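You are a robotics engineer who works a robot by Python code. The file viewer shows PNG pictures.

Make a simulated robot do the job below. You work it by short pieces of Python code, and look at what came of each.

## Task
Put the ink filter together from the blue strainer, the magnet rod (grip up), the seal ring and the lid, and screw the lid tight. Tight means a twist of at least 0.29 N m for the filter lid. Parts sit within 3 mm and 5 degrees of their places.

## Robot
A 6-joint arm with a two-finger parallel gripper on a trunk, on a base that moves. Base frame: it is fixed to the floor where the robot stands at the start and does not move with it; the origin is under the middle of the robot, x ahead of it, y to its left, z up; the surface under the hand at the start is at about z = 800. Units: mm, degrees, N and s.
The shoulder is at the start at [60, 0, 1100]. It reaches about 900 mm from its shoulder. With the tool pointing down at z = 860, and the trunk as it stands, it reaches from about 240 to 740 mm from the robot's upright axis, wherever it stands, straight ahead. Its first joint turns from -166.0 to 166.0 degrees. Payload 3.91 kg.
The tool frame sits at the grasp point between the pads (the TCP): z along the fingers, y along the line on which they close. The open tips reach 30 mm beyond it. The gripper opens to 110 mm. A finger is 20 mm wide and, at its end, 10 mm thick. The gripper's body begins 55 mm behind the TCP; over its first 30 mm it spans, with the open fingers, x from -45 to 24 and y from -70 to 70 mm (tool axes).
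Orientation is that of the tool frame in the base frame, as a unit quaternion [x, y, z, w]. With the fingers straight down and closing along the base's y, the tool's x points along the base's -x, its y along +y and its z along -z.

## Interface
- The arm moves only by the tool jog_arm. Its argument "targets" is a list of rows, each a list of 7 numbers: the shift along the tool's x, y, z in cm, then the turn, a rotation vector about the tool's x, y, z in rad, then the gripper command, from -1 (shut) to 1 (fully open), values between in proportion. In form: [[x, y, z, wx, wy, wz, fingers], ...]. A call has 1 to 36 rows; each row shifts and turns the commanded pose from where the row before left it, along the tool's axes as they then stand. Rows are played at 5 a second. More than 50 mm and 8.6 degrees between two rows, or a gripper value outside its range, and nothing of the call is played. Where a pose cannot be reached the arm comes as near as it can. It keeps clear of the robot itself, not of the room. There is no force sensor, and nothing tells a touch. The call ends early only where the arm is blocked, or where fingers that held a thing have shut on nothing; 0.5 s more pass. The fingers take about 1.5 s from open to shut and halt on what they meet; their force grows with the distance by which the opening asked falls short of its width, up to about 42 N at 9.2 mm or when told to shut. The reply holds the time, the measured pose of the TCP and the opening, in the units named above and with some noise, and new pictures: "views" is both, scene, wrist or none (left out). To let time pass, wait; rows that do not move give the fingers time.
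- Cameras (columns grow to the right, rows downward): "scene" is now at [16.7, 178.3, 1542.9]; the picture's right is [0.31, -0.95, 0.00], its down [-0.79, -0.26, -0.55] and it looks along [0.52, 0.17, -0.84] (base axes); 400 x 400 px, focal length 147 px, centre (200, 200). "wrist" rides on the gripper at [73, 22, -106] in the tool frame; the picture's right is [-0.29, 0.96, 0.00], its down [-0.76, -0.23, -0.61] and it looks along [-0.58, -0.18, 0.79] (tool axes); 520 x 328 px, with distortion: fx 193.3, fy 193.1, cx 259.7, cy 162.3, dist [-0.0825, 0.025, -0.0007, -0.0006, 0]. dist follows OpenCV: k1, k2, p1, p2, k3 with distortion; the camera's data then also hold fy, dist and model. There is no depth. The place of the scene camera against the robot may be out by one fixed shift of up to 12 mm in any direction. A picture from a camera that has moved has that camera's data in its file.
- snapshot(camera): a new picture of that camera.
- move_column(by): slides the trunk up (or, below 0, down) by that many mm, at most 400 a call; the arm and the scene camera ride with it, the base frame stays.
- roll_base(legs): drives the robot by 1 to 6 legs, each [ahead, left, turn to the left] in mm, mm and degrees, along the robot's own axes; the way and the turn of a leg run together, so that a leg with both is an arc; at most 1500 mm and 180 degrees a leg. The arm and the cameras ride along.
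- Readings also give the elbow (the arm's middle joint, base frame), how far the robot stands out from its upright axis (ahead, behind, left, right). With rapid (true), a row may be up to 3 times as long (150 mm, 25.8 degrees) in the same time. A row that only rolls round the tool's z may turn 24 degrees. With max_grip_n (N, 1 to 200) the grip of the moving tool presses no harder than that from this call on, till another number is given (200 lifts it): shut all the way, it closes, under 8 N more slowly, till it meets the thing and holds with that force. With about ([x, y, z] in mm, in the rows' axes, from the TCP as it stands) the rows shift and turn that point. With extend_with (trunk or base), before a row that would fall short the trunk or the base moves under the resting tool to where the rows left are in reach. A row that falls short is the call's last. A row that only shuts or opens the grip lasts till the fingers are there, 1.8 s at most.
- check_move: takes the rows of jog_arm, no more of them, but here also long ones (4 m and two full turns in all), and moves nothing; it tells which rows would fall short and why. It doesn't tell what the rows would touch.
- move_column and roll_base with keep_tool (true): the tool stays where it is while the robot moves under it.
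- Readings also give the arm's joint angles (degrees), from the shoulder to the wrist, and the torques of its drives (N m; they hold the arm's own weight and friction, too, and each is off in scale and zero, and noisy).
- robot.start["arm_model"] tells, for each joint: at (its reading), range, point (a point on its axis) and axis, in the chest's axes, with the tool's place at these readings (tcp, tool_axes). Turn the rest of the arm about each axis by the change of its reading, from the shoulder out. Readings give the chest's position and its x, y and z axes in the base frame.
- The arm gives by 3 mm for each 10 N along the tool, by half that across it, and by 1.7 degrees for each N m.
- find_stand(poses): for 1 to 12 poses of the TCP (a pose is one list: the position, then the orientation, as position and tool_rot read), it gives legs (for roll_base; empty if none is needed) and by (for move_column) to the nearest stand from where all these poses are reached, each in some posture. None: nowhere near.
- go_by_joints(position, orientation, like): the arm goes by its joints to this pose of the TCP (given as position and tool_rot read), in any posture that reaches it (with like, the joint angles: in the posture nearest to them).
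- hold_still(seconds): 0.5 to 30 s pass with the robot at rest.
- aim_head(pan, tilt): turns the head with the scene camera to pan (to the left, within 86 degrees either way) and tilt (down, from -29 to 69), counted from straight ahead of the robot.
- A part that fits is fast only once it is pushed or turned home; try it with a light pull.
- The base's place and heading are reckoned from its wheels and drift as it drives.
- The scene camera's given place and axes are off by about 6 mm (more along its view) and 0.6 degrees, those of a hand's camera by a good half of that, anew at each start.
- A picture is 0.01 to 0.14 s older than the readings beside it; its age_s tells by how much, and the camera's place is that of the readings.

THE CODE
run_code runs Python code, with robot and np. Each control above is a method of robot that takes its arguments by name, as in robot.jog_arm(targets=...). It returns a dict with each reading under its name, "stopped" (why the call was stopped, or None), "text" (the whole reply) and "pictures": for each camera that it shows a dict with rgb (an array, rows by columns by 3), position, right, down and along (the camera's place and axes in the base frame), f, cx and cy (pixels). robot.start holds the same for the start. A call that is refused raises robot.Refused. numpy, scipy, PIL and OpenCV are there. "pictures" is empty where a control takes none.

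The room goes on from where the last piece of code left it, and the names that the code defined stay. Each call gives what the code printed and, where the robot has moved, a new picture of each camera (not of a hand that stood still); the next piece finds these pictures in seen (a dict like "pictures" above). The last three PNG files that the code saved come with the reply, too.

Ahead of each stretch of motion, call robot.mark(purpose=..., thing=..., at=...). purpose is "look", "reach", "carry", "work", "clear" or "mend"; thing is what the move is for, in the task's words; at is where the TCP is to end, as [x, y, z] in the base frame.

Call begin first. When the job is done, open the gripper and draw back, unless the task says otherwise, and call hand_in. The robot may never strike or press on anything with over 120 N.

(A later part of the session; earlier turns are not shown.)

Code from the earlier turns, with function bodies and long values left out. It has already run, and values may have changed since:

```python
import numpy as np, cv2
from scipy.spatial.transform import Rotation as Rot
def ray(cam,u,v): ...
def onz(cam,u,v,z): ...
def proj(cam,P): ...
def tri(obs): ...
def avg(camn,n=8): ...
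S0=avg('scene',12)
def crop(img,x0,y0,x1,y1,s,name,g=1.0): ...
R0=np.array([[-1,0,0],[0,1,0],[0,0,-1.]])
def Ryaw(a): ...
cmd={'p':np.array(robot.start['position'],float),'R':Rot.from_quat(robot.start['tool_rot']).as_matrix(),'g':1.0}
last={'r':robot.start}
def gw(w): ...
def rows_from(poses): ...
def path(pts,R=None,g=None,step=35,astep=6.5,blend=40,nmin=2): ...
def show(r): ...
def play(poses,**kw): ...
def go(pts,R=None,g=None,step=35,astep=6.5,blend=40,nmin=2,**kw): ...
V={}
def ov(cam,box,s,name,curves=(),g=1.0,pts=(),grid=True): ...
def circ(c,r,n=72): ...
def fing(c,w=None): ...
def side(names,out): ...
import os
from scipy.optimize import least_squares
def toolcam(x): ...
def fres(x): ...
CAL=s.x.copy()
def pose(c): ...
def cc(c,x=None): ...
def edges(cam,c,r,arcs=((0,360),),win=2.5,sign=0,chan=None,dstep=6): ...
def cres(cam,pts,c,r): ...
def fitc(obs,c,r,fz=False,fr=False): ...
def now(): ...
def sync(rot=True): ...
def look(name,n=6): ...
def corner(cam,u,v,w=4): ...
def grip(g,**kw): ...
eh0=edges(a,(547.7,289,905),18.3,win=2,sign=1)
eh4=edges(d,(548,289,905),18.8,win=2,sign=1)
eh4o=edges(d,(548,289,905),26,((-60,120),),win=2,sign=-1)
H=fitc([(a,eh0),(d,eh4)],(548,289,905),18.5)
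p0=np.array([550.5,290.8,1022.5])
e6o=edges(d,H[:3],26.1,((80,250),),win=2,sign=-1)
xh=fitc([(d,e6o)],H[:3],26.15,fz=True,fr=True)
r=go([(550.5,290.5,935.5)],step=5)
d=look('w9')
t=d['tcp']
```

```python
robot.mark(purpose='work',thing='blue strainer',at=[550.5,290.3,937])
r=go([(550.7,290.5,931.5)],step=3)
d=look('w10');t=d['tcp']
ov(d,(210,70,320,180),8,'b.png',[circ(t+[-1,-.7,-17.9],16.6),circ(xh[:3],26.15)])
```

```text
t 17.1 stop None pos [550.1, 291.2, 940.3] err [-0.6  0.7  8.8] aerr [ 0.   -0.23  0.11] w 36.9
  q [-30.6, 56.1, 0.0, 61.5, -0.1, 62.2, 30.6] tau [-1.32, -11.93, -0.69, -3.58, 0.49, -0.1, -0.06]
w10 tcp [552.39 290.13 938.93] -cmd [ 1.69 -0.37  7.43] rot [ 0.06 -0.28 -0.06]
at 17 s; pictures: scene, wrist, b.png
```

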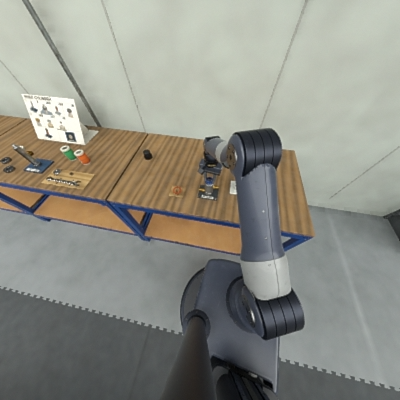

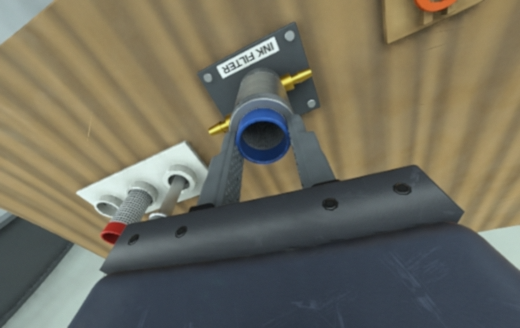

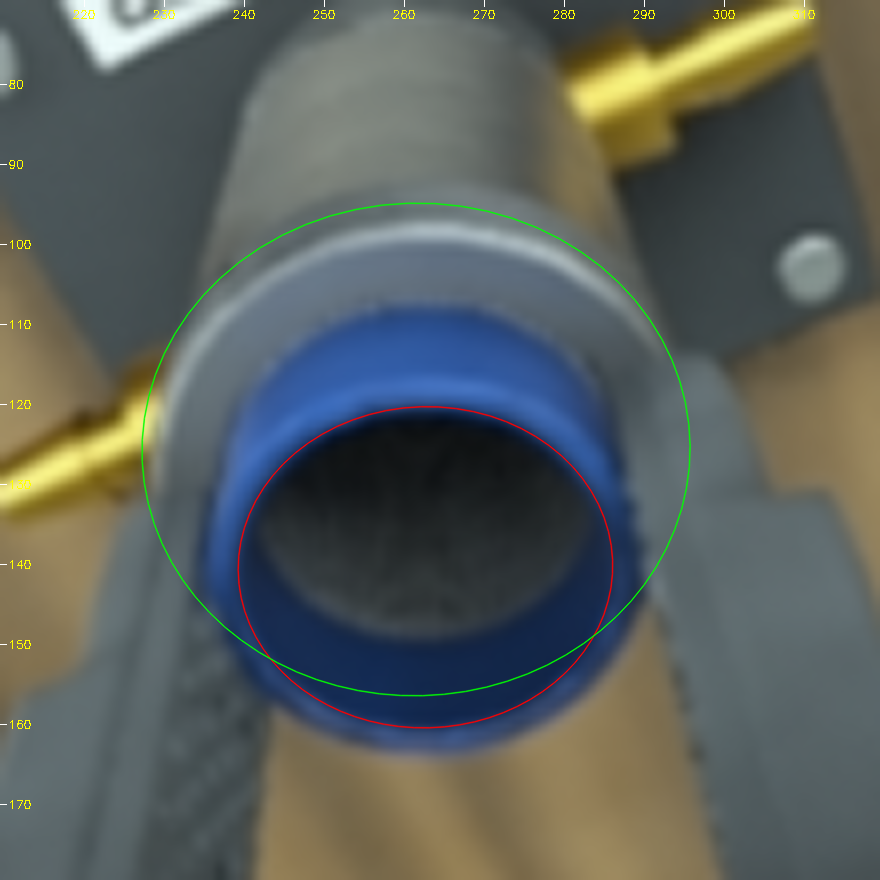

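```python
d=cc('w4')
ov(d,(272,40,327,95),16,'a.png',[circ((548.06,289.06,z),19.5) for z in(815,825,835)],g=.7)
d=cc('w9');ov(d,(70,135,215,255),7,'b.png',[circ((668,-42.7,814),21),circ((643.3,129,815),17.3),circ((643.3,129,887),15.5),circ((668,-42.7,800),21)])
d=cc('w5');ov(d,(100,110,230,210),8,'c.png',[circ((668,-42.7,814),21),circ((643.3,129,815),17.3),circ((643.3,129,887),15.5),circ((643.3,129,912),8.6)])
```

```text
at 17 s; pictures: a.png, b.png, c.png
```

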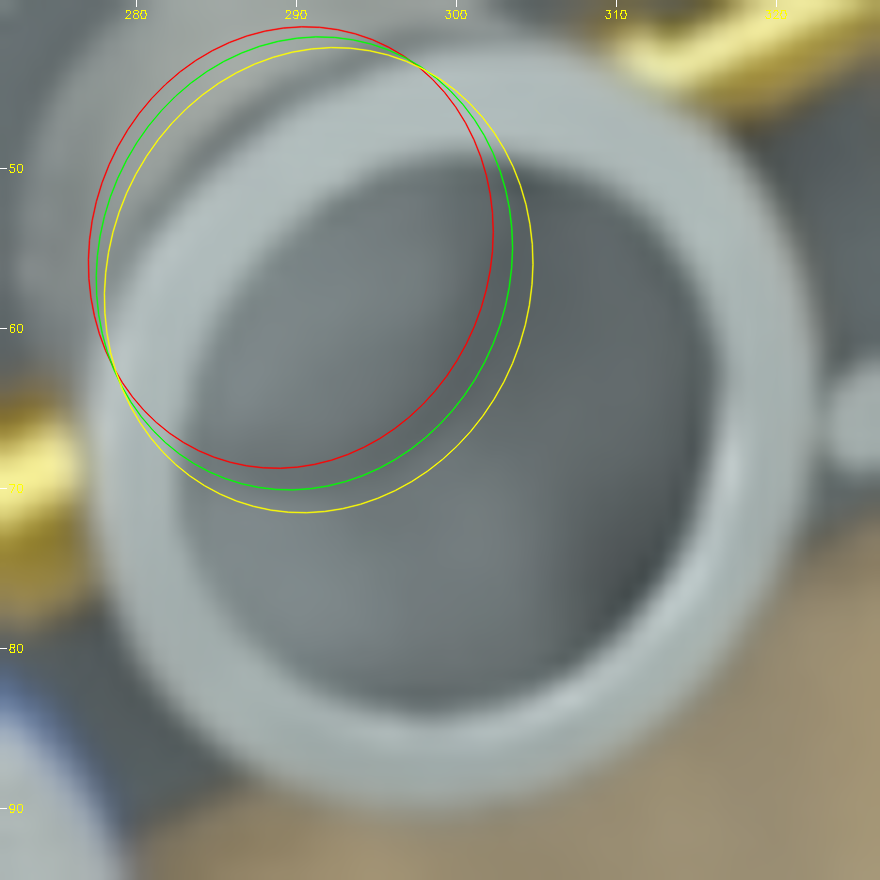

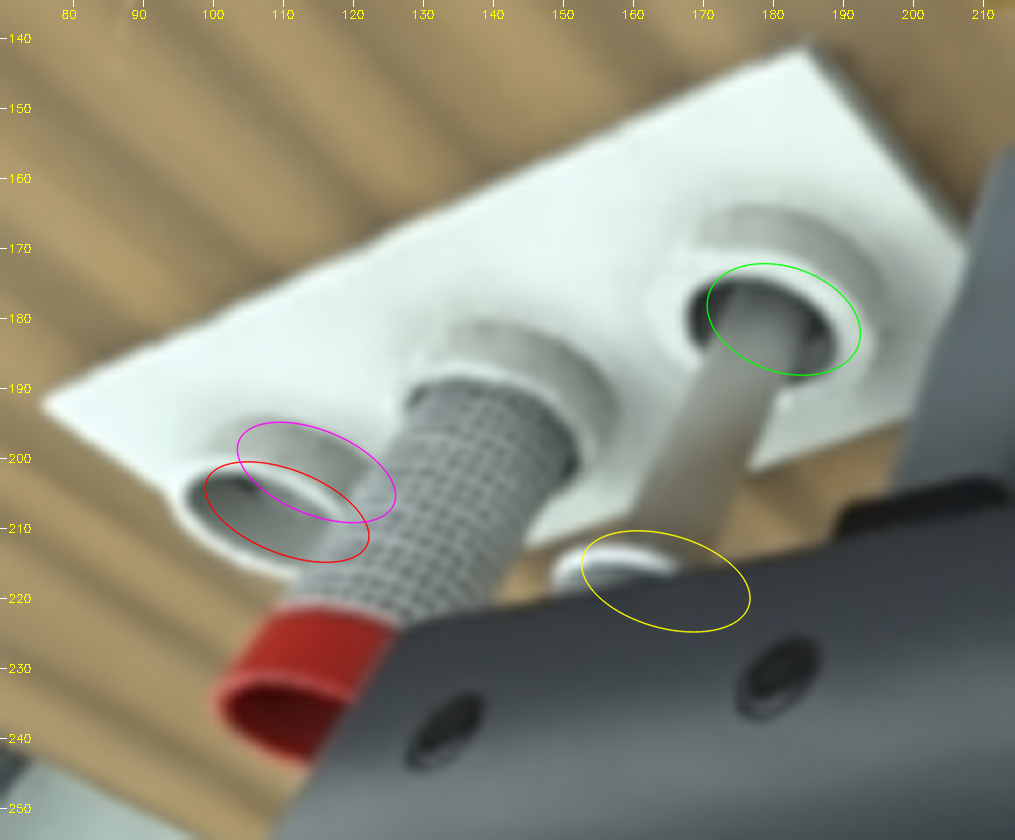

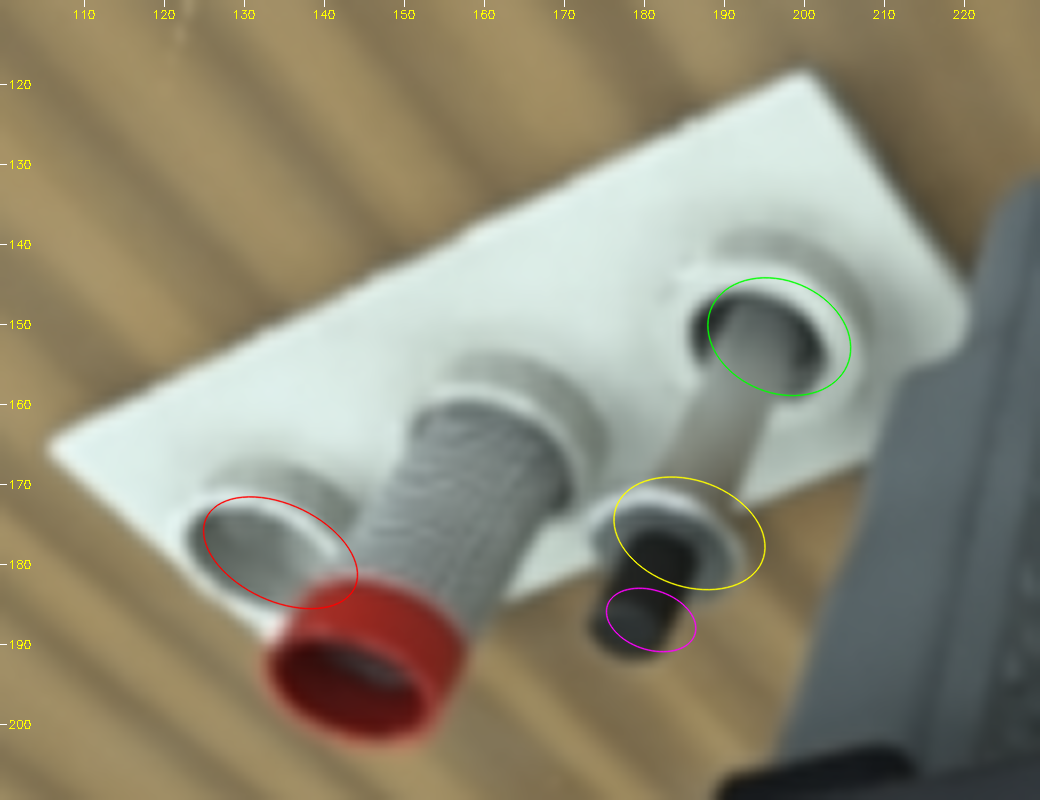

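```python
RD={'w0':(448.9,-120.8,1151.2),'w1':(670.3,-36.8,965.4),'w2':(667.0,-43.2,930.6),'w3':(669.0,-41.8,914.9),'w4':(561.8,241.1,1046.9),'w5':(548.2,290.2,1024.4),'w6':(551.3,291.4,1016.1),'w7':(549.9,291.3,1004.3),'w8':(550.6,290.8,948.4),'w9':(550.1,291.2,940.3),'w10':(550.1,291.2,940.3)}
for k in RD: V[k]['read']=np.array(RD[k])
def blob(cam,P,r=7.5):
    g=np.asarray(cam['rgb'],float)[...,2];u=proj(cam,P)[0]
    for it in range(4):
        Q=onz(cam,*u,P[2]);m=np.zeros(g.shape,np.uint8);cv2.fillPoly(m,[np.round(proj(cam,circ(Q,r))*16).astype(np.int32)],1,8,4)
        ys,xs=np.nonzero(m);v=g[ys,xs];lo,hi=np.percentile(v,15),np.percentile(v,85);w=np.clip((v-lo)/(hi-lo)-.25,0,.4)
        u=np.array([w@xs,w@ys])/w.sum()
    return u
PT={'NR':(623,-95,799),'NL':(584,164,799),'FL':(686.5,180,799),'FR':(721,-80.5,799),'S1':(514.5,234.2,805),'S2':(500.8,333.4,805),'S3':(579.5,344.5,805),'S4':(593,245,805)}
vis={'w0':'NR NL FR S1 S2 S4','w1':'NR FL','w2':'NR FL','w3':'NR FL','w4':'NR NL S1 S2 S3','w5':'NR NL S1 S2 S3','w6':'NR NL S1 S2 S3','w7':'NR NL S1 S2 S3','w8':'NR NL S1 S2 S3','w9':'NR NL S1 S2 S3','w10':'NR NL S1 S2 S3'}
OB=[]
for k,l in vis.items():
    d=cc(k)
    for n in l.split():
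        u0=proj(d,PT[n])[0];u=blob(d,np.array(PT[n])) if n[0]=='S' else corner(d,*corner(d,*u0,5))
        OB.append((k,n,u));print(k,n,(u-u0).round(1),end='; ')
    print()
def BA():
    vs=sorted({o[0] for o in OB});ps=list(PT)
    def vcam(k,x,e):
        d=cc(k,x);M=Rot.from_rotvec(np.radians(e[3:])).as_matrix();t=(d['tcp']+V[k]['read']-OFF)/2+e[:3]
        o=dict(d);o['position']=t+M@(d['position']-d['tcp']);o['tcp']=t;o['R']=M@d['R']
        for n in('right','down','along'):o[n]=M@d[n]
        return o
    def f(x):
        P=x[8:8+3*len(ps)].reshape(-1,3);E=x[8+3*len(ps):].reshape(-1,6);C={k:vcam(k,x[:8],E[i]) for i,k in enumerate(vs)}
        r=[(proj(C[k],P[ps.index(n)])[0]-u)/(.25 if n[0]=='S' else .5) for k,n,u in OB]
        return np.r_[np.concatenate(r),fres(x[:8]),(E[:,:3]/[.45,.45,.3]).ravel(),E[:,3:].ravel()/.08]
    s=least_squares(f,np.r_[CAL,np.array([PT[p] for p in ps]).ravel(),np.zeros(6*len(vs))],loss='soft_l1',f_scale=2)
    x=s.x;P=x[8:8+3*len(ps)].reshape(-1,3);E=x[8+3*len(ps):].reshape(-1,6)
    print('cal',x[:8].round(2),'rms',np.sqrt(np.mean(s.fun[:2*len(OB)]**2)))
    for p,q in zip(ps,P):print(p,q.round(1),end=' ')
    print()
    for k,e in zip(vs,E):print(k,e.round(2))
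    return x[:8],dict(zip(ps,P)),{k:vcam(k,x[:8],E[i]) for i,k in enumerate(vs)}
OFF=np.array([-.3,.9,1.25])
CAL2,PT2,C=BA()
```

```text
w0 NR [-0.  -0.7]; w0 NL [0.1 0.1]; w0 FR [0.  0.2]; w0 S1 [-0.  -0.6]; w0 S2 [ 0.5 -0.9]; w0 S4 [-0.2 -0.2]; 
w1 NR [ 0.4 -0.1]; w1 FL [0.7 0.1]; 
w2 NR [-0.7  0.1]; w2 FL [ 1.1 -0.1]; 
w3 NR [-0.5  0.8]; w3 FL [-0.3  1. ]; 
w4 NR [-1.4  0.3]; w4 NL [-0.6  1.9]; w4 S1 [0.2 0.7]; w4 S2 [-0.1  0.6]; w4 S3 [-2.7  1.1]; 
w5 NR [-1.5  0.7]; w5 NL [-0.7  2.1]; w5 S1 [0.3 1. ]; w5 S2 [0.1 1.2]; w5 S3 [-0.1  1.2]; 
w6 NR [-2.2  0.5]; w6 NL [-1.1  1.9]; w6 S1 [0.1 1.1]; w6 S2 [-0.1  1.1]; w6 S3 [-0.4  1.3]; 
w7 NR [-1.4  0.6]; w7 NL [-0.5  2.6]; w7 S1 [0.6 1.1]; w7 S2 [0.5 1.4]; w7 S3 [0.4 1.2]; 
w8 NR [-1.9  0.9]; w8 NL [-0.7  2.2]; w8 S1 [0.4 0.3]; w8 S2 [0.6 0.5]; w8 S3 [0.7 0.5]; 
w9 NR [-1.9  0.8]; w9 NL [-0.6  2.5]; w9 S1 [0.7 0.6]; w9 S2 [0.4 0.9]; w9 S3 [0.4 0.9]; 
w10 NR [-1.   1.6]; w10 NL [-0.1  3.2]; w10 S1 [1.5 2.4]; w10 S2 [1. 3.]; w10 S3 [0.7 2.5]; 
cal [-2.3  -4.48  6.41 -0.14 -0.21 -0.1  -0.08  0.32] rms 0.9804845755291096
NR [623.  -94.3 802.2] NL [586.8 163.5 802.9] FL [687.2 180.3 800. ] FR [729.6 -79.4 794. ] S1 [516.7 235.  805.6] S2 [502.9 333.7 807. ] S3 [583.5 345.4 801.7] S4 [580.3 220.5 837.9] 
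w0 [ 0.33 -0.1   0.03 -0.01 -0.07 -0.08]
w1 [ 0.05 -0.24  0.05 -0.02 -0.   -0.01]
w10 [-0.24 -0.22 -0.07 -0.03  0.02  0.02]
w2 [-0.01  0.11 -0.11 -0.01 -0.   -0.02]
w3 [-0.46  0.09  0.05  0.02  0.02  0.02]
w4 [-0.05  0.36  0.16  0.05 -0.   -0.  ]
w5 [-0.24  0.06  0.    0.01  0.03  0.01]
w6 [-0.29  0.22 -0.02  0.03  0.03  0.04]
w7 [-0.03 -0.04 -0.04  0.    0.    0.01]
w8 [ 0.45 -0.04 -0.05 -0.   -0.03 -0.01]
w9 [ 0.57 -0.19  0.02 -0.02 -0.03  0.01]
at 17 s; pictures: none, as the robot has not moved
```

```python
CAL=CAL2.copy()
OB=[o for o in OB if o[1] not in('S4','FR') and (o[0],o[1])!=('w4','S3')];PT={k:v for k,v in PT2.items() if k not in('S4','FR')}
CAL,PT,C=BA()
print(tri([(C['w0'],403.8,133.8),(C['w1'],497,18),(C['w5'],178.3,188.5)]))
c0=np.array([644,127,914.])
xt=fitc([(C['w1'],edges(C['w1'],c0,8.6,((-10,170),),3)),(C['w5'],edges(C['w5'],c0,8.6,((-130,40),),2,1)),(C['w6'],edges(C['w6'],c0,8.6,((-130,40),),2,1)),(C['w4'],edges(C['w4'],c0,8.6,((-130,0),),2,1))],c0,8.6)
c0=np.array([644,127,820.])
xs=fitc([(C[k],edges(C[k],c0,17,arc,2.5,1)) for k,arc in(('w1',((-220,10),)),('w2',((-220,10),)),('w5',((10,250),)),('w9',((10,250),)),('w8',((10,250),)))],c0,17)
cs=[circ(xt[:3],xt[3]),circ(xs[:3],xs[3]),circ((*xt[:2],891),15.5),circ((*xt[:2],891),xt[3]),circ((*xt[:2],887),15.5),circ((*xt[:2],830),9)]
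ov(C['w1'],(360,0,520,70),7,'a.png',cs,g=.8)
ov(C['w5'],(160,130,230,200),12,'b.png',cs,g=.8)
```

```text
cal [-2.32 -4.35  6.43 -0.08 -0.21 -0.09 -0.08  0.32] rms 0.3484026412250372
NR [622.9 -94.4 802.6] NL [587.  163.1 802.5] FL [687.2 180.1 799.8] S1 [516.8 234.7 804.9] S2 [503.  333.7 805.8] S3 [582.  344.8 805.5] 
w0 [ 0.35 -0.12  0.01 -0.03 -0.07 -0.07]
w1 [ 0.04 -0.26  0.05 -0.02 -0.   -0.01]
w10 [-0.23 -0.2  -0.03 -0.02  0.02  0.01]
w2 [-0.02  0.08 -0.11 -0.01  0.   -0.02]
w3 [-0.47  0.05  0.06  0.02  0.03  0.02]
w4 [-0.04  0.21  0.04  0.02  0.01 -0.01]
w5 [-0.25  0.12 -0.01  0.01  0.03  0.02]
w6 [-0.3   0.28 -0.03  0.04  0.03  0.05]
w7 [-0.04  0.01 -0.04  0.01  0.    0.02]
w8 [ 0.46 -0.02 -0.02  0.   -0.03 -0.01]
w9 [ 0.59 -0.16  0.07 -0.01 -0.03  0.  ]
(array([642.4, 126.5, 914.7]), [1.1, 0.6, 0.6])
fit [642.91 126.34 915.43   7.78] rms 0.21 n 103
fit [642.93 125.87 819.97  16.86] rms 0.18 n 184
at 17 s; pictures: a.png, b.png
```

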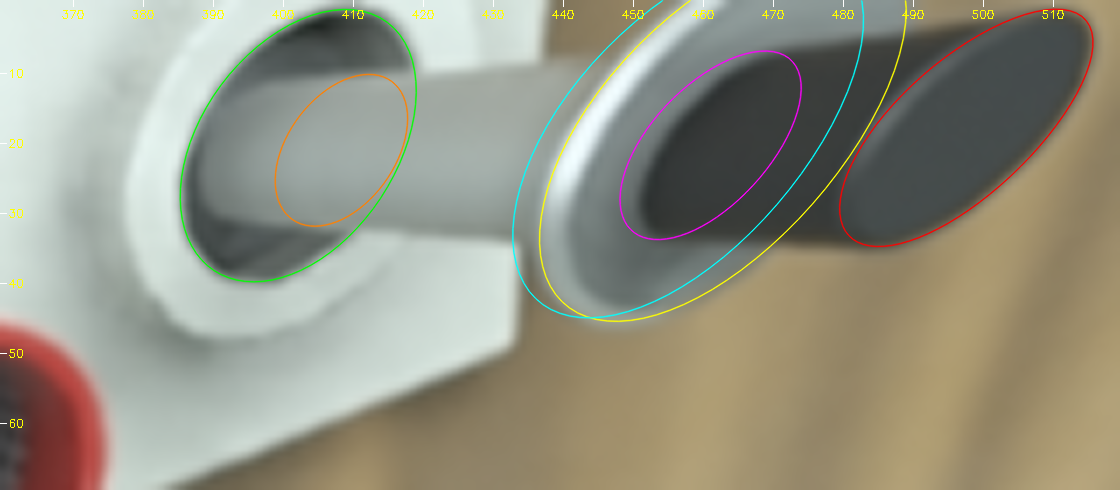

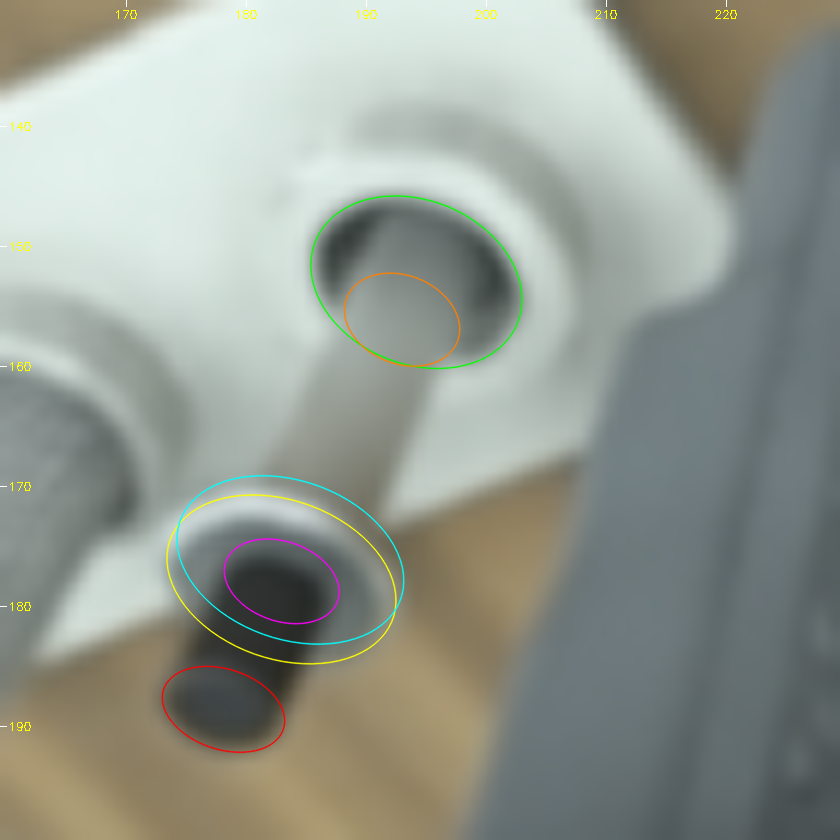

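```python
def look(name,n=6):
    c=avg('wrist',n);c['w']=last['r']['grip_width'];c['cmd']=cmd['p'].copy();c['read']=np.array(last['r']['position']);V[name]=c;d=cc(c)
    t=(d['tcp']+c['read']-d['R']@(R0.T@OFF))/2;d['position']=d['position']+t-d['tcp'];d['tcp']=t;C[name]=d
    print(name,'tcp',d['tcp'].round(2),'-cmd',(d['tcp']-cmd['p']).round(2),'rot',np.degrees(Rot.from_matrix(d['R']@cmd['R'].T).as_rotvec()).round(2));return d
def setcmd(P): cmd['p'],cmd['R'],cmd['g']=P[-1][0].copy(),P[-1][1].copy(),P[-1][2]
def chain(*fs):
    keep=dict(cmd);P=[]
    for f in fs:
        P+=f();setcmd(P)
    cmd.update(keep);return P
G=lambda g:(lambda:[(cmd['p'],cmd['R'],g)])
robot.mark(purpose='clear',thing='blue strainer',at=[550.5,290.4,960])
play(chain(lambda:path([(550.5,290.4,938)],step=6),G(gw(52))))
robot.mark(purpose='reach',thing='magnet rod',at=[643,126.2,927])
go([(550.5,290.4,980),(643,126.4,980),(643,126.4,951)],R0,blend=20)
d=look('r1')
e=edges(d,xt[:3],7.7,((-110,70),),2.5,1);x=fitc([(d,e)],xt[:3],7.7,fz=True)
e2=edges(d,(*xt[:2],893),15.7,((-110,70),),2.5,0);x2=fitc([(d,e2)],(*xt[:2],893),15.7,fz=True)
ov(d,(205,75,325,175),8,'a.png',[circ(xt[:3],7.7),circ((*xt[:2],893),15.7),circ(xs[:3],xs[3])]+fing(d),pts=list(e)+list(e2))
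```

```text
t 18.0 stop None pos [550.1, 290.1, 939.4] err [-0.4 -0.3  1.4] aerr [-0.11 -0.11  0.  ] w 51.9
  q [-30.7, 55.8, 0.0, 62.0, 0.0, 62.1, 30.7] tau [-0.62, -18.18, -0.42, -7.51, 0.01, 0.0, 0.05]
t 21.1 stop None pos [642.2, 127.5, 953.2] err [-0.8  1.1  2.2] aerr [-0.11 -0.11  0.  ] w 51.5
  q [-12.3, 58.7, 0.0, 53.8, 0.0, 67.5, 12.3] tau [-0.84, -19.83, -0.57, -7.54, -0.1, -0.03, 0.01]
r1 tcp [642.8  127.1  952.63] -cmd [-0.2   0.7   1.63] rot [-0.09 -0.06 -0.03]
fit [643.18 126.24 915.43   8.11] rms 0.21 n 30
fit [643.59 126.38 893.    14.86] rms 0.75 n 20
at 21 s; pictures: scene, wrist, a.png
```

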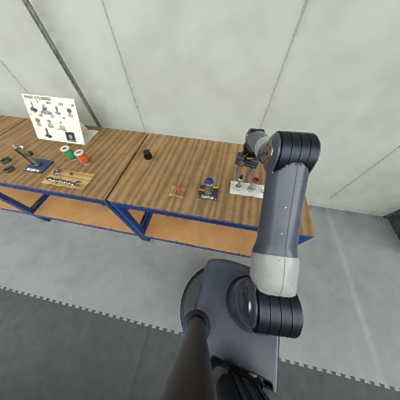

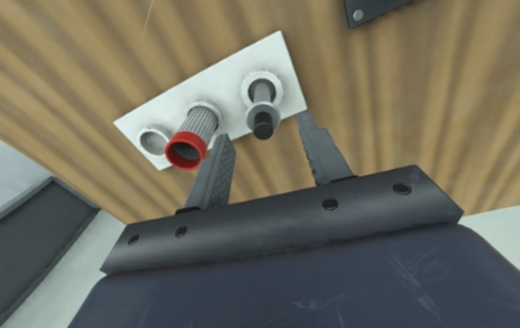

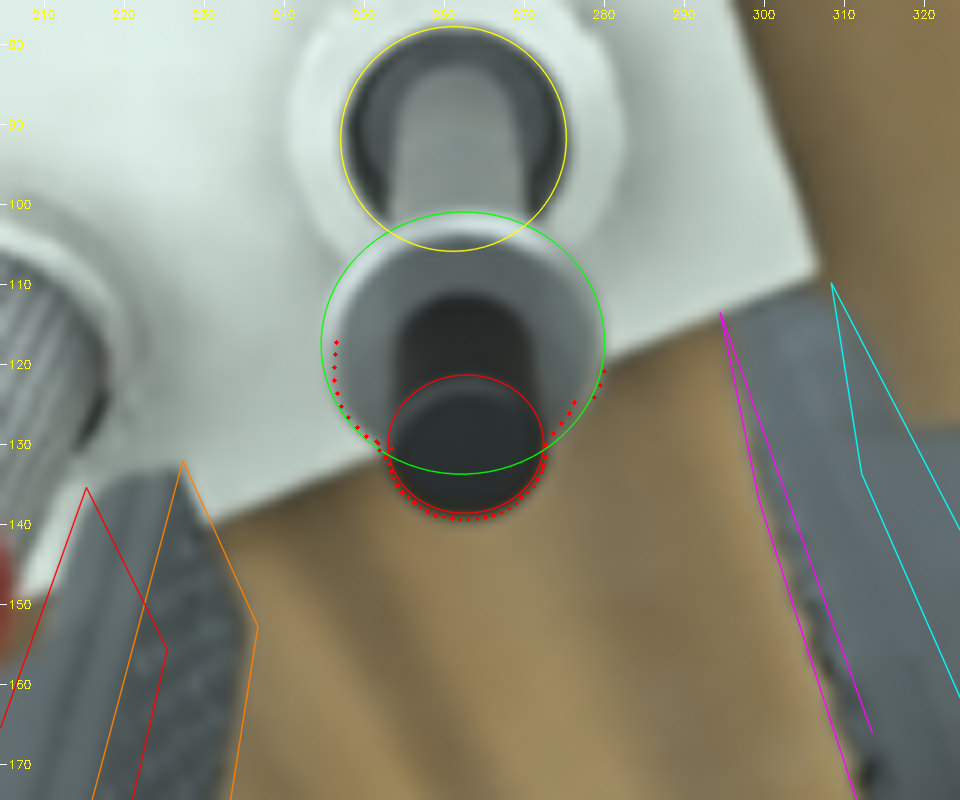

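```python
play(chain(lambda:path([(643.4,125.7,926.5)],g=gw(34),step=14),G(-1.0)),max_grip_n=25)
d=look('r2')
ov(d,(205,75,325,175),8,'a.png',[circ(xt[:3],7.7),circ((*xt[:2],893),15.7),circ(xs[:3],xs[3])]+fing(d))
if 11<last['r']['grip_width']<18:
    robot.mark(purpose='carry',thing='magnet rod',at=[550.3,290.2,953])
    go([(643.4,125.7,1065),(550.8,290.2,1072),(550.8,290.2,1052)],R0,blend=50)
    d=look('r3');t=d['tcp']
    ov(d,(215,55,315,165),8,'b.png',[circ((550.2,290,921),16.6),circ((550.2,290,906),26.15),circ(t+[0,0,-126],15.5)])
```

```text
t 23.2 stop None pos [642.4, 127.7, 928.9] err [-1.   2.   2.4] aerr [-0.11  0.    0.  ] w 15.4
  q [-12.2, 60.9, 0.0, 54.1, 0.0, 65.0, 12.3] tau [-0.79, -20.08, -0.54, -7.25, 0.08, 0.0, 0.0]
r2 tcp [642.83 126.48 927.79] -cmd [-0.57  0.78  1.29] rot [-0.2   0.04 -0.14]
t 26.1 stop None pos [550.2, 291.4, 1054.4] err [-0.6  1.2  2.4] aerr [0.   0.11 0.  ] w 15.4
  q [-30.6, 47.8, 0.0, 55.5, 0.1, 76.7, 30.6] tau [0.04, -19.07, -0.54, -8.79, 0.02, -0.05, -0.06]
r3 tcp [ 550.57  291.46 1053.21] -cmd [-0.23  1.26  1.21] rot [ 0.1   0.08 -0.06]
at 26 s; pictures: scene, wrist, a.png, b.png
```

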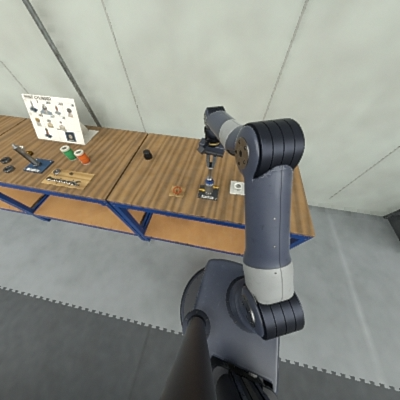

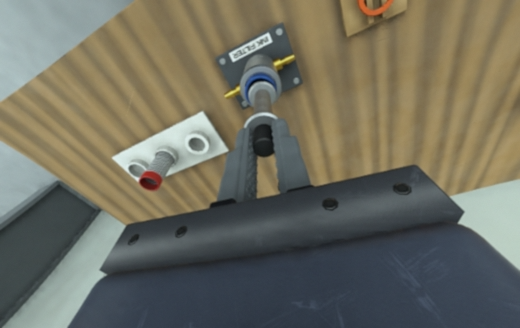

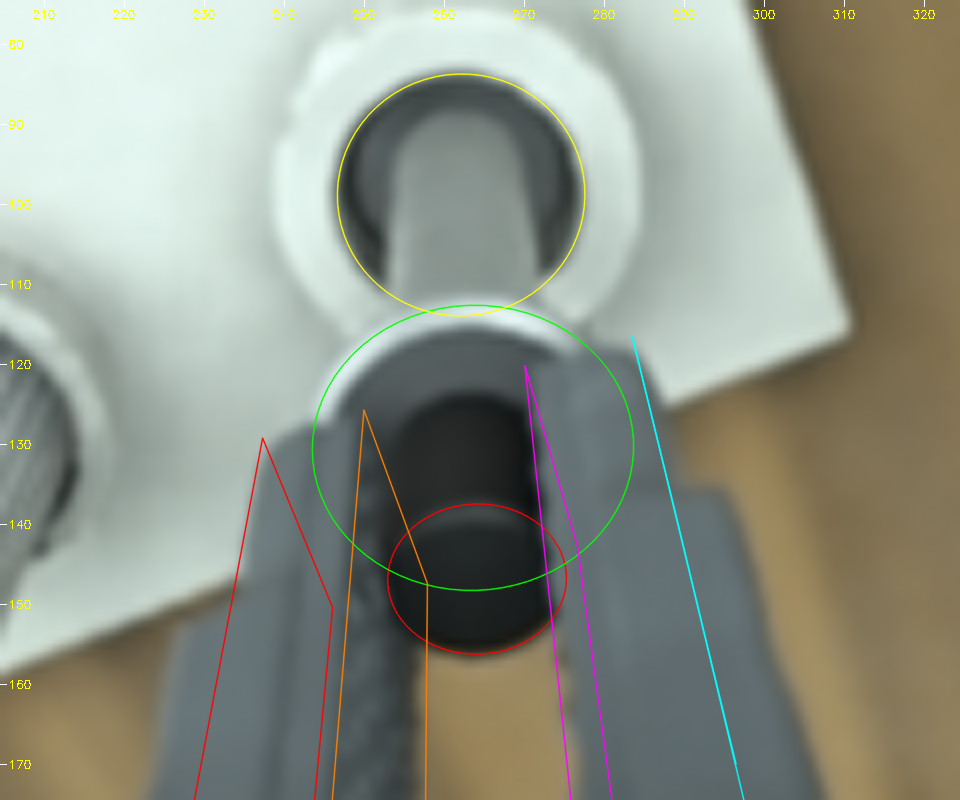

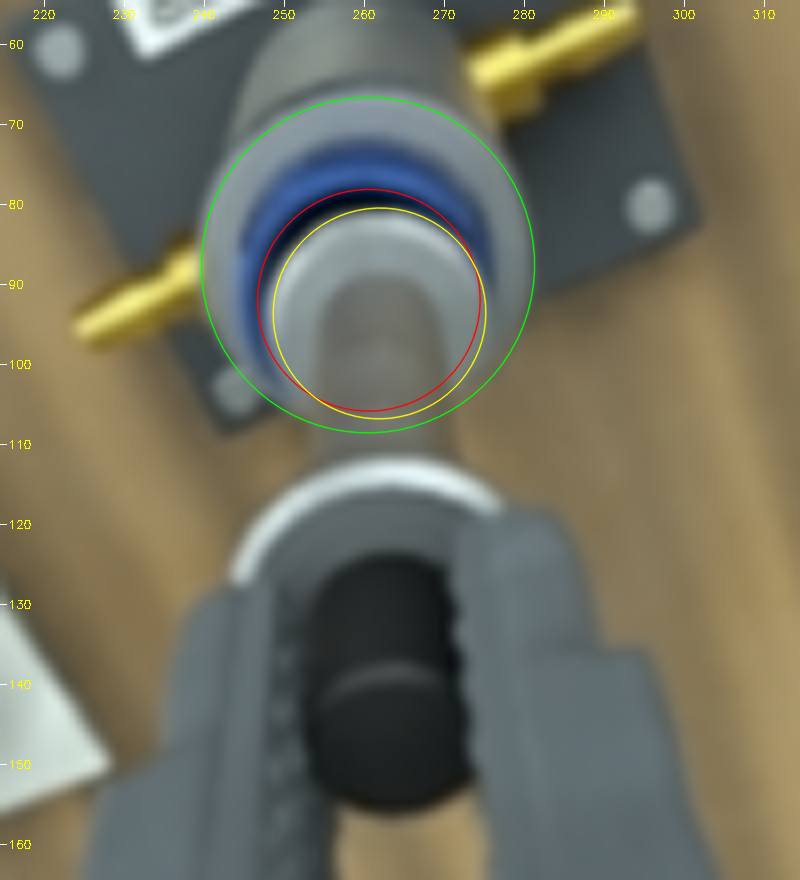

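```python
e=edges(d,(550.2,290,921),16.6,((130,260),),1.5,1,(0,0,1));x=fitc([(d,e)],(550.2,290,921),16.6,fz=True,fr=True)
e=edges(d,(550.2,290,906),26.15,((60,265),),1.5,-1);x1=fitc([(d,e)],(550.2,290,906),26.3,fz=True,fr=True)
e=edges(d,t+[0,0,-126],15.5,((70,260),),1.5,-1);x2=fitc([(d,e)],t+[0,0,-126],15.5,fz=True);print(x2[:3]-t)
print([ (onz(d,*blob(d,PT[n]),PT[n][2])-PT[n]).round(2) for n in('S1','S2','S3')])
H=fitc([(C['w0'],eh0),(C['w4'],eh4)],(548,289,905),18.5)
Ho=fitc([(C['w4'],eh4o)]+[(C[k],edges(C[k],(550,290,906),26.15,((100,240),),2,-1)) for k in('w5','w6','w7','w8','w9')],(550,290,906),26.15)
```

```text
fit [549.79 289.6  921.    16.6 ] rms 0.26 n 22
fit [549.32 289.88 906.    26.3 ] rms 0.26 n 33
fit [551.3  290.84 927.21  16.12] rms 0.11 n 32
[   0.73156574   -0.6153289  -126.        ]
[array([-0.45,  0.28,  0.  ]), array([-0.37,  0.48,  0.  ]), array([-0.07,  0.36,  0.  ])]
fit [548.85 289.27 906.61  19.32] rms 0.28 n 95
fit [549.22 289.95 906.02  26.11] rms 0.33 n 145
at 26 s; pictures: none, as the robot has not moved
```

```python
p0=np.array([549.7,289.1,1050])
r=play([(p0-[0,0,z],R0,-1) for z in(0,2,5,9,13,16)])
d=look('r4',3);t=d['tcp']
ov(d,(215,55,315,165),8,'a.png',[circ((549.6,289.8,921),16.6),circ(t+[0,0,-126],15.5)])
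if t[2]-cmd['p'][2]<2.8 and r['joint torques'][1]<-16.0:
    r=go([(549.7,289.2,962)],step=16)
    d=look('r5');t=d['tcp']
    ov(d,(210,70,320,180),8,'b.png',[circ((549.6,289.8,921),16.6),circ((549.3,289.9,906),26.15)])
```

```text
t 27.6 stop None pos [549.7, 290.7, 1035.0] err [0.  1.6 1. ] aerr [0. 0. 0.] w 15.4
  q [-30.6, 48.6, 0.0, 57.6, 0.1, 73.8, 30.6] tau [-1.05, -18.53, -0.64, -8.76, -0.09, 0.07, 0.01]
r4 tcp [ 549.34  290.08 1033.31] -cmd [-0.36  0.98 -0.69] rot [-0.04  0.11 -0.05]
t 29.2 stop None pos [549.6, 289.1, 962.8] err [-0.1 -0.1  0.8] aerr [0. 0. 0.] w 15.4
  q [-30.5, 53.8, 0.0, 61.5, 0.1, 64.8, 30.5] tau [-0.84, -20.03, -0.57, -7.9, -0.07, -0.08, 0.02]
r5 tcp [549.82 288.55 961.87] -cmd [ 0.12 -0.65 -0.13] rot [ 0.01  0.01 -0.09]
at 29 s; pictures: scene, wrist, a.png, b.png
```

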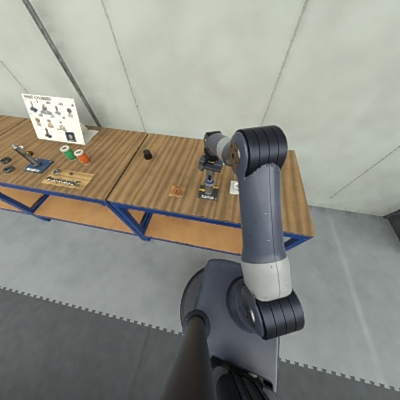

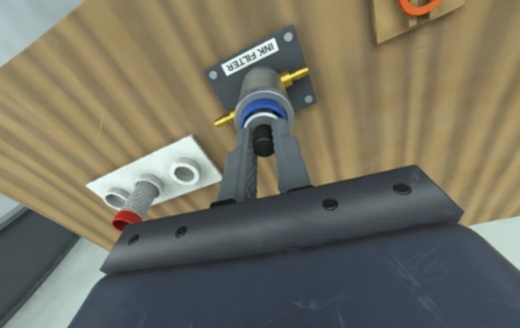

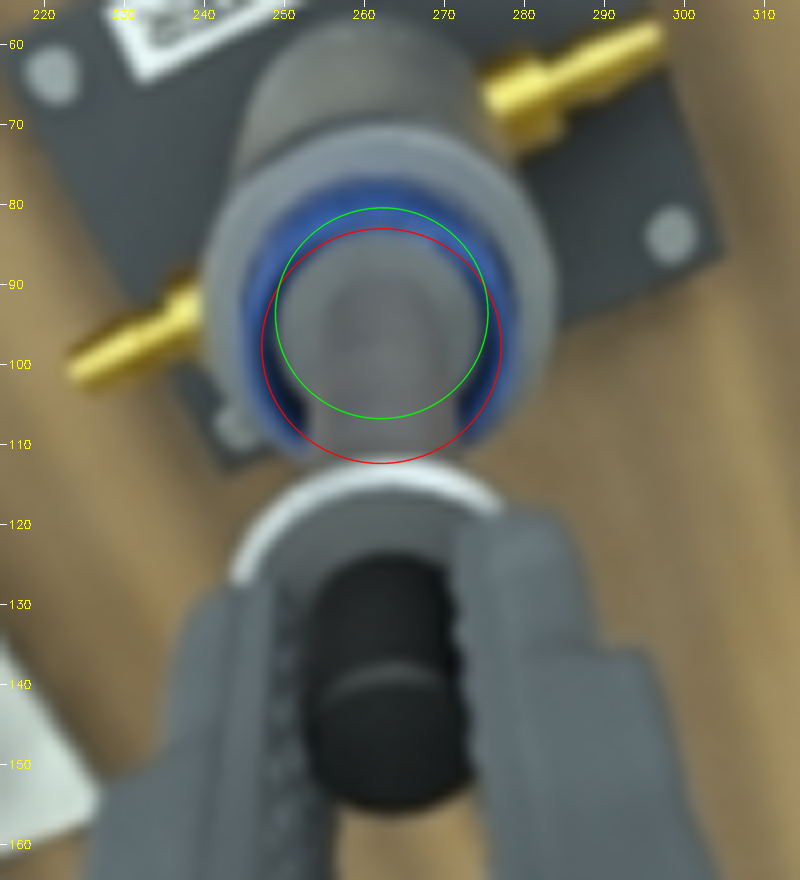

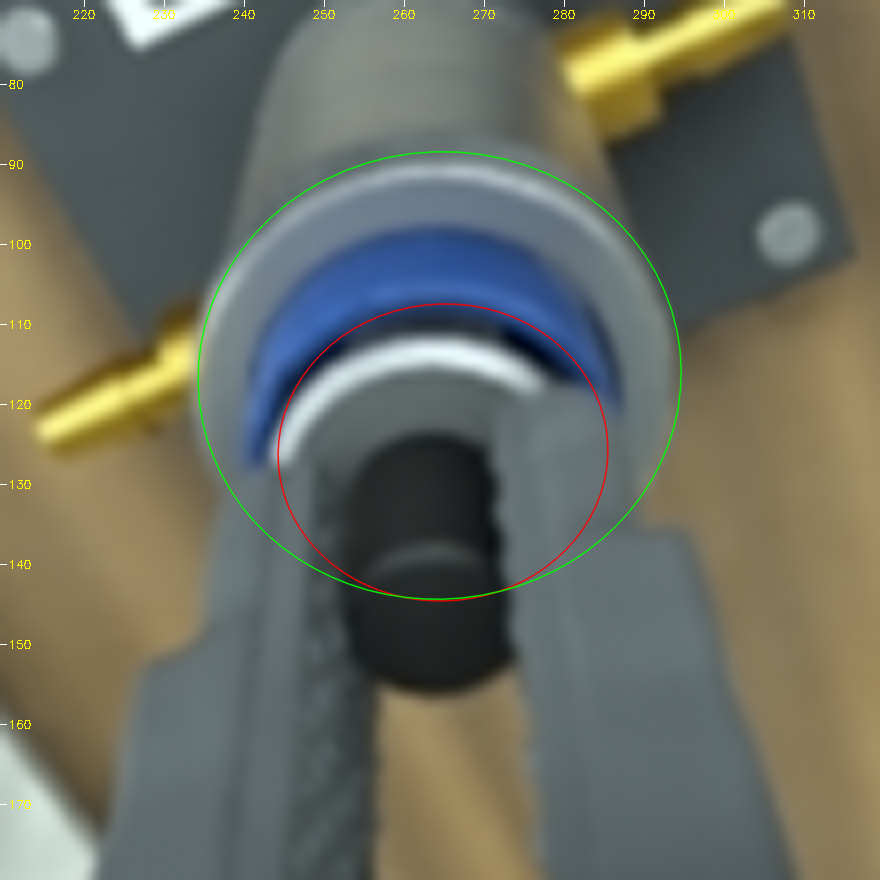

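```python
r=go([(550.1,289.7,950.5)],step=4)
d=look('r6');t=d['tcp']
ov(d,(210,70,320,180),8,'b.png',[circ((549.6,289.8,921),16.6),circ((549.3,289.9,906),26.15)])
ov(C['r3'],(330,0,420,45),12,'a.png')
ov(d,(370,0,480,50),10,'c.png')
```

```text
t 30.2 stop None pos [549.3, 290.3, 954.7] err [-0.8  0.6  4.2] aerr [-0.11  0.    0.  ] w 15.4
  q [-30.7, 54.6, 0.0, 61.5, -0.1, 63.9, 30.7] tau [-0.65, -16.41, -0.56, -6.9, 0.12, -0.23, 0.02]
r6 tcp [549.41 289.95 953.43] -cmd [-0.69  0.25  2.93] rot [-0.18 -0.04 -0.12]
at 30 s; pictures: scene, wrist, b.png, a.png, c.png
```

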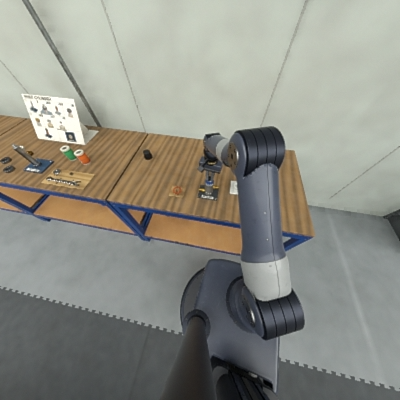

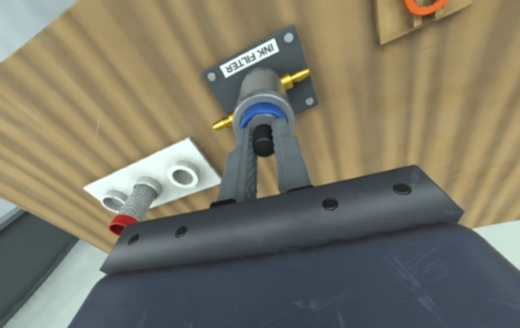

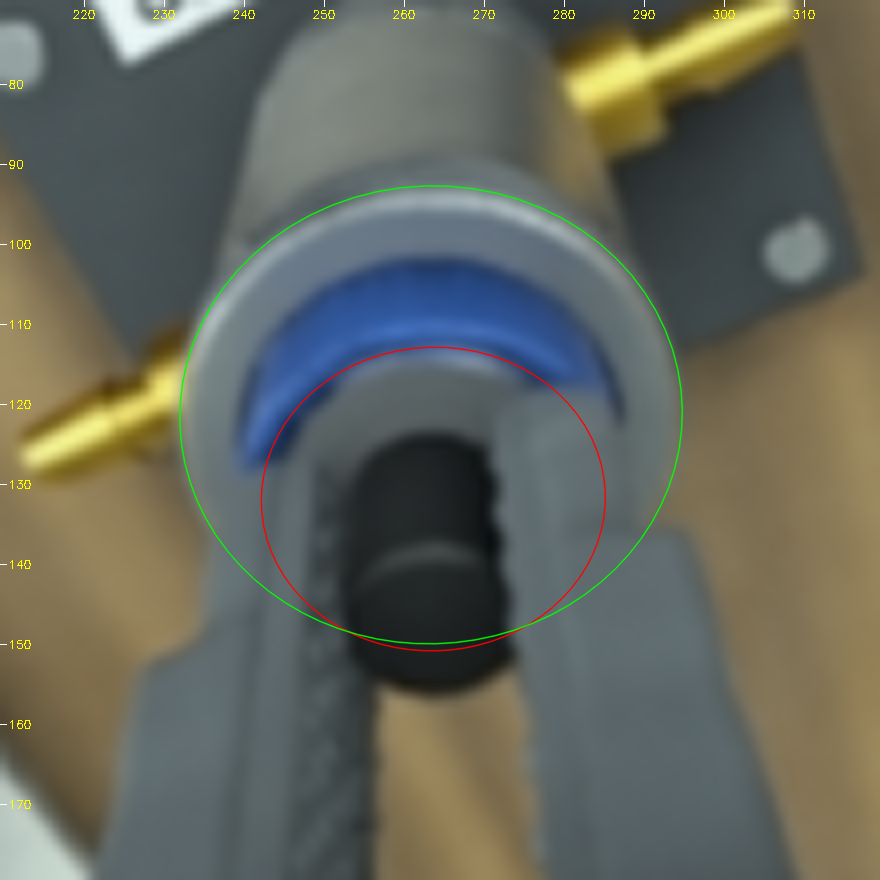

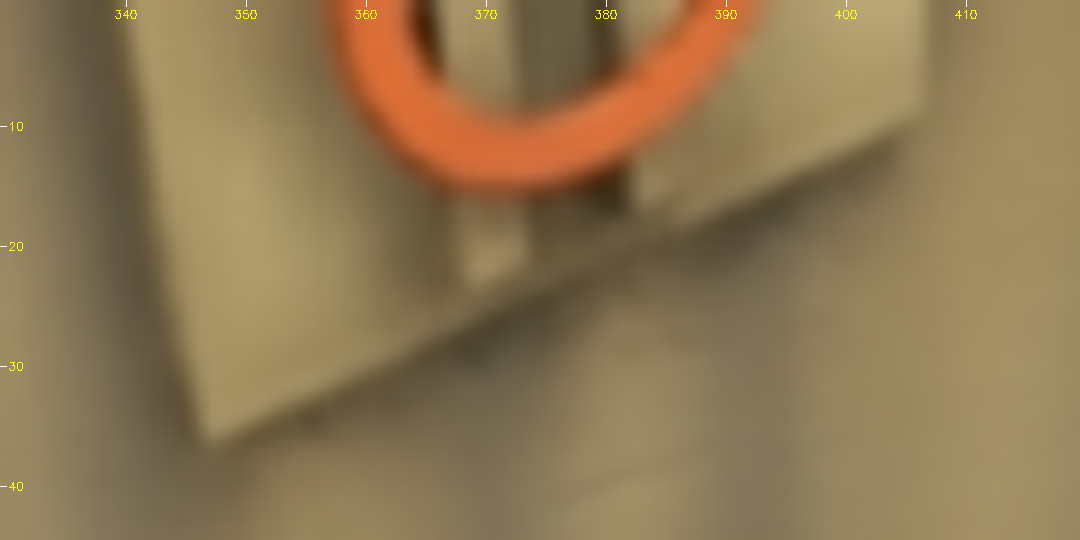

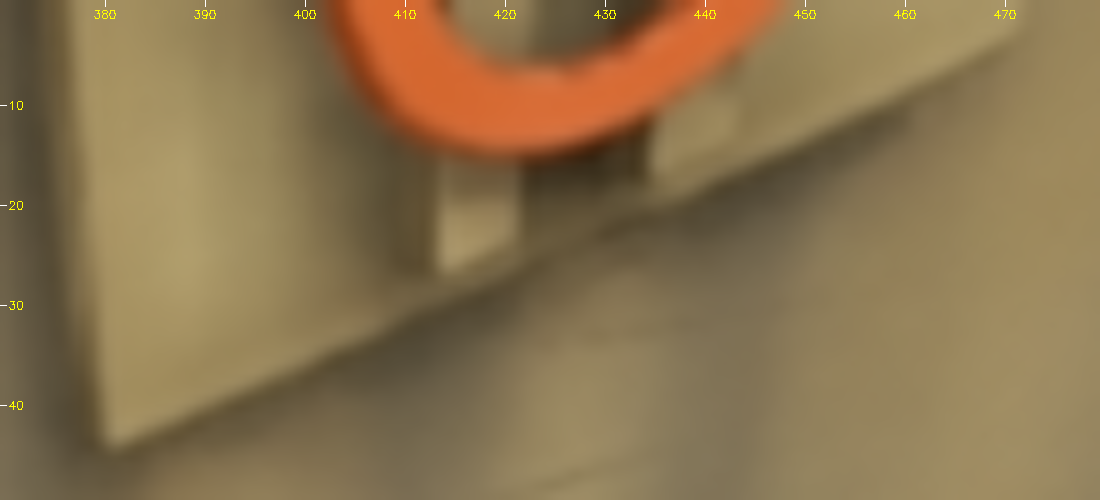

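```python
print(tri([(C['r3'],372,15.5),(C['r6'],421,15.5)]),tri([(C['r3'],346.6,37),(C['r6'],380,44.7)]),tri([(C['r3'],368.3,23.8),(C['r6'],413.3,27)]),tri([(C['r3'],382.3,17.3),(C['r6'],434.3,17.6)]))
oc=(1,-1,0)
c0=np.array([510,472,818.])
for z in (812,818,824):
    print(z,onz(S0,176.7,189.7,z).round(1))
    for k,pts in(('r3',[(356.8,0),(359,8.5),(364,14),(372,15.7),(382,12.7),(389,7),(393.7,0)]),('r6',[(402,0),(405,9),(411,14),(421,15.4),(434,11.5),(443,5.5),(448.5,0)])):
        fitc([(C[k],pts)],(510,472,z),26,fz=True)
print(onz(S0,160+690/14-.5,165+232/14-.5,906))
```

```text
(array([520.1, 468.8, 814.2]), [0.7, 0.7]) (array([540.3, 437. , 798.6]), [0.4, 0.4]) (array([529.6, 465.9, 809.4]), [0.5, 0.5]) (array([527.1, 486.7, 808.5]), [0.7, 0.7])
812 [498.  490.2 812. ]
fit [492.66 476.75 812.    28.38] rms 0.14 n 7
fit [493.46 476.08 812.    28.51] rms 0.19 n 7
818 [494.1 487.6 818. ]
fit [492.44 473.79 818.    27.88] rms 0.14 n 7
fit [493.1 471.9 818.   27.8] rms 0.19 n 7
824 [490.1 485.1 824. ]
fit [492.22 470.84 824.    27.38] rms 0.14 n 7
fit [492.73 467.71 824.    27.09] rms 0.19 n 7
[549.43331236 302.03899892 906.        ]
at 30 s; pictures: none, as the robot has not moved
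```

```python
robot.mark(purpose='clear',thing='magnet rod',at=[550,289.7,990])
play(chain(lambda:[(np.array([550.1,289.7,953.]),R0,-1)],G(gw(36))))
robot.mark(purpose='reach',thing='seal ring',at=[493.5,476.5,837])
go([(550.1,289.7,1000),(505,440,975),(494,476.5,872)],Ryaw(7.5),gw(76),blend=35)
d=look('g1');t=d['tcp']
ov(d,(190,50,340,180),7,'a.png',[circ((493.5,476.5,812),27.5)]+fing(d))
```

```text
t 32.0 stop None pos [549.3, 290.1, 954.8] err [-0.8  0.4  1.8] aerr [-0.11  0.    0.  ] w 36.3
  q [-30.6, 54.5, 0.0, 61.6, 0.0, 63.9, 30.6] tau [0.45, -17.88, -0.51, -7.27, -0.25, 0.26, -0.04]
t 34.9 stop None pos [493.6, 476.3, 874.0] err [-0.4 -0.2  2. ] aerr [-0.01  0.23 -0.16] w 76.3
  q [-47.7, 73.8, 0.0, 37.6, 0.2, 68.7, 40.3] tau [-0.28, -22.17, -0.67, -7.25, 0.03, -0.12, -0.04]
g1 tcp [493.64 476.01 872.74] -cmd [-0.36 -0.49  0.74] rot [-0.07  0.22 -0.24]
at 35 s; pictures: scene, wrist, a.png
```

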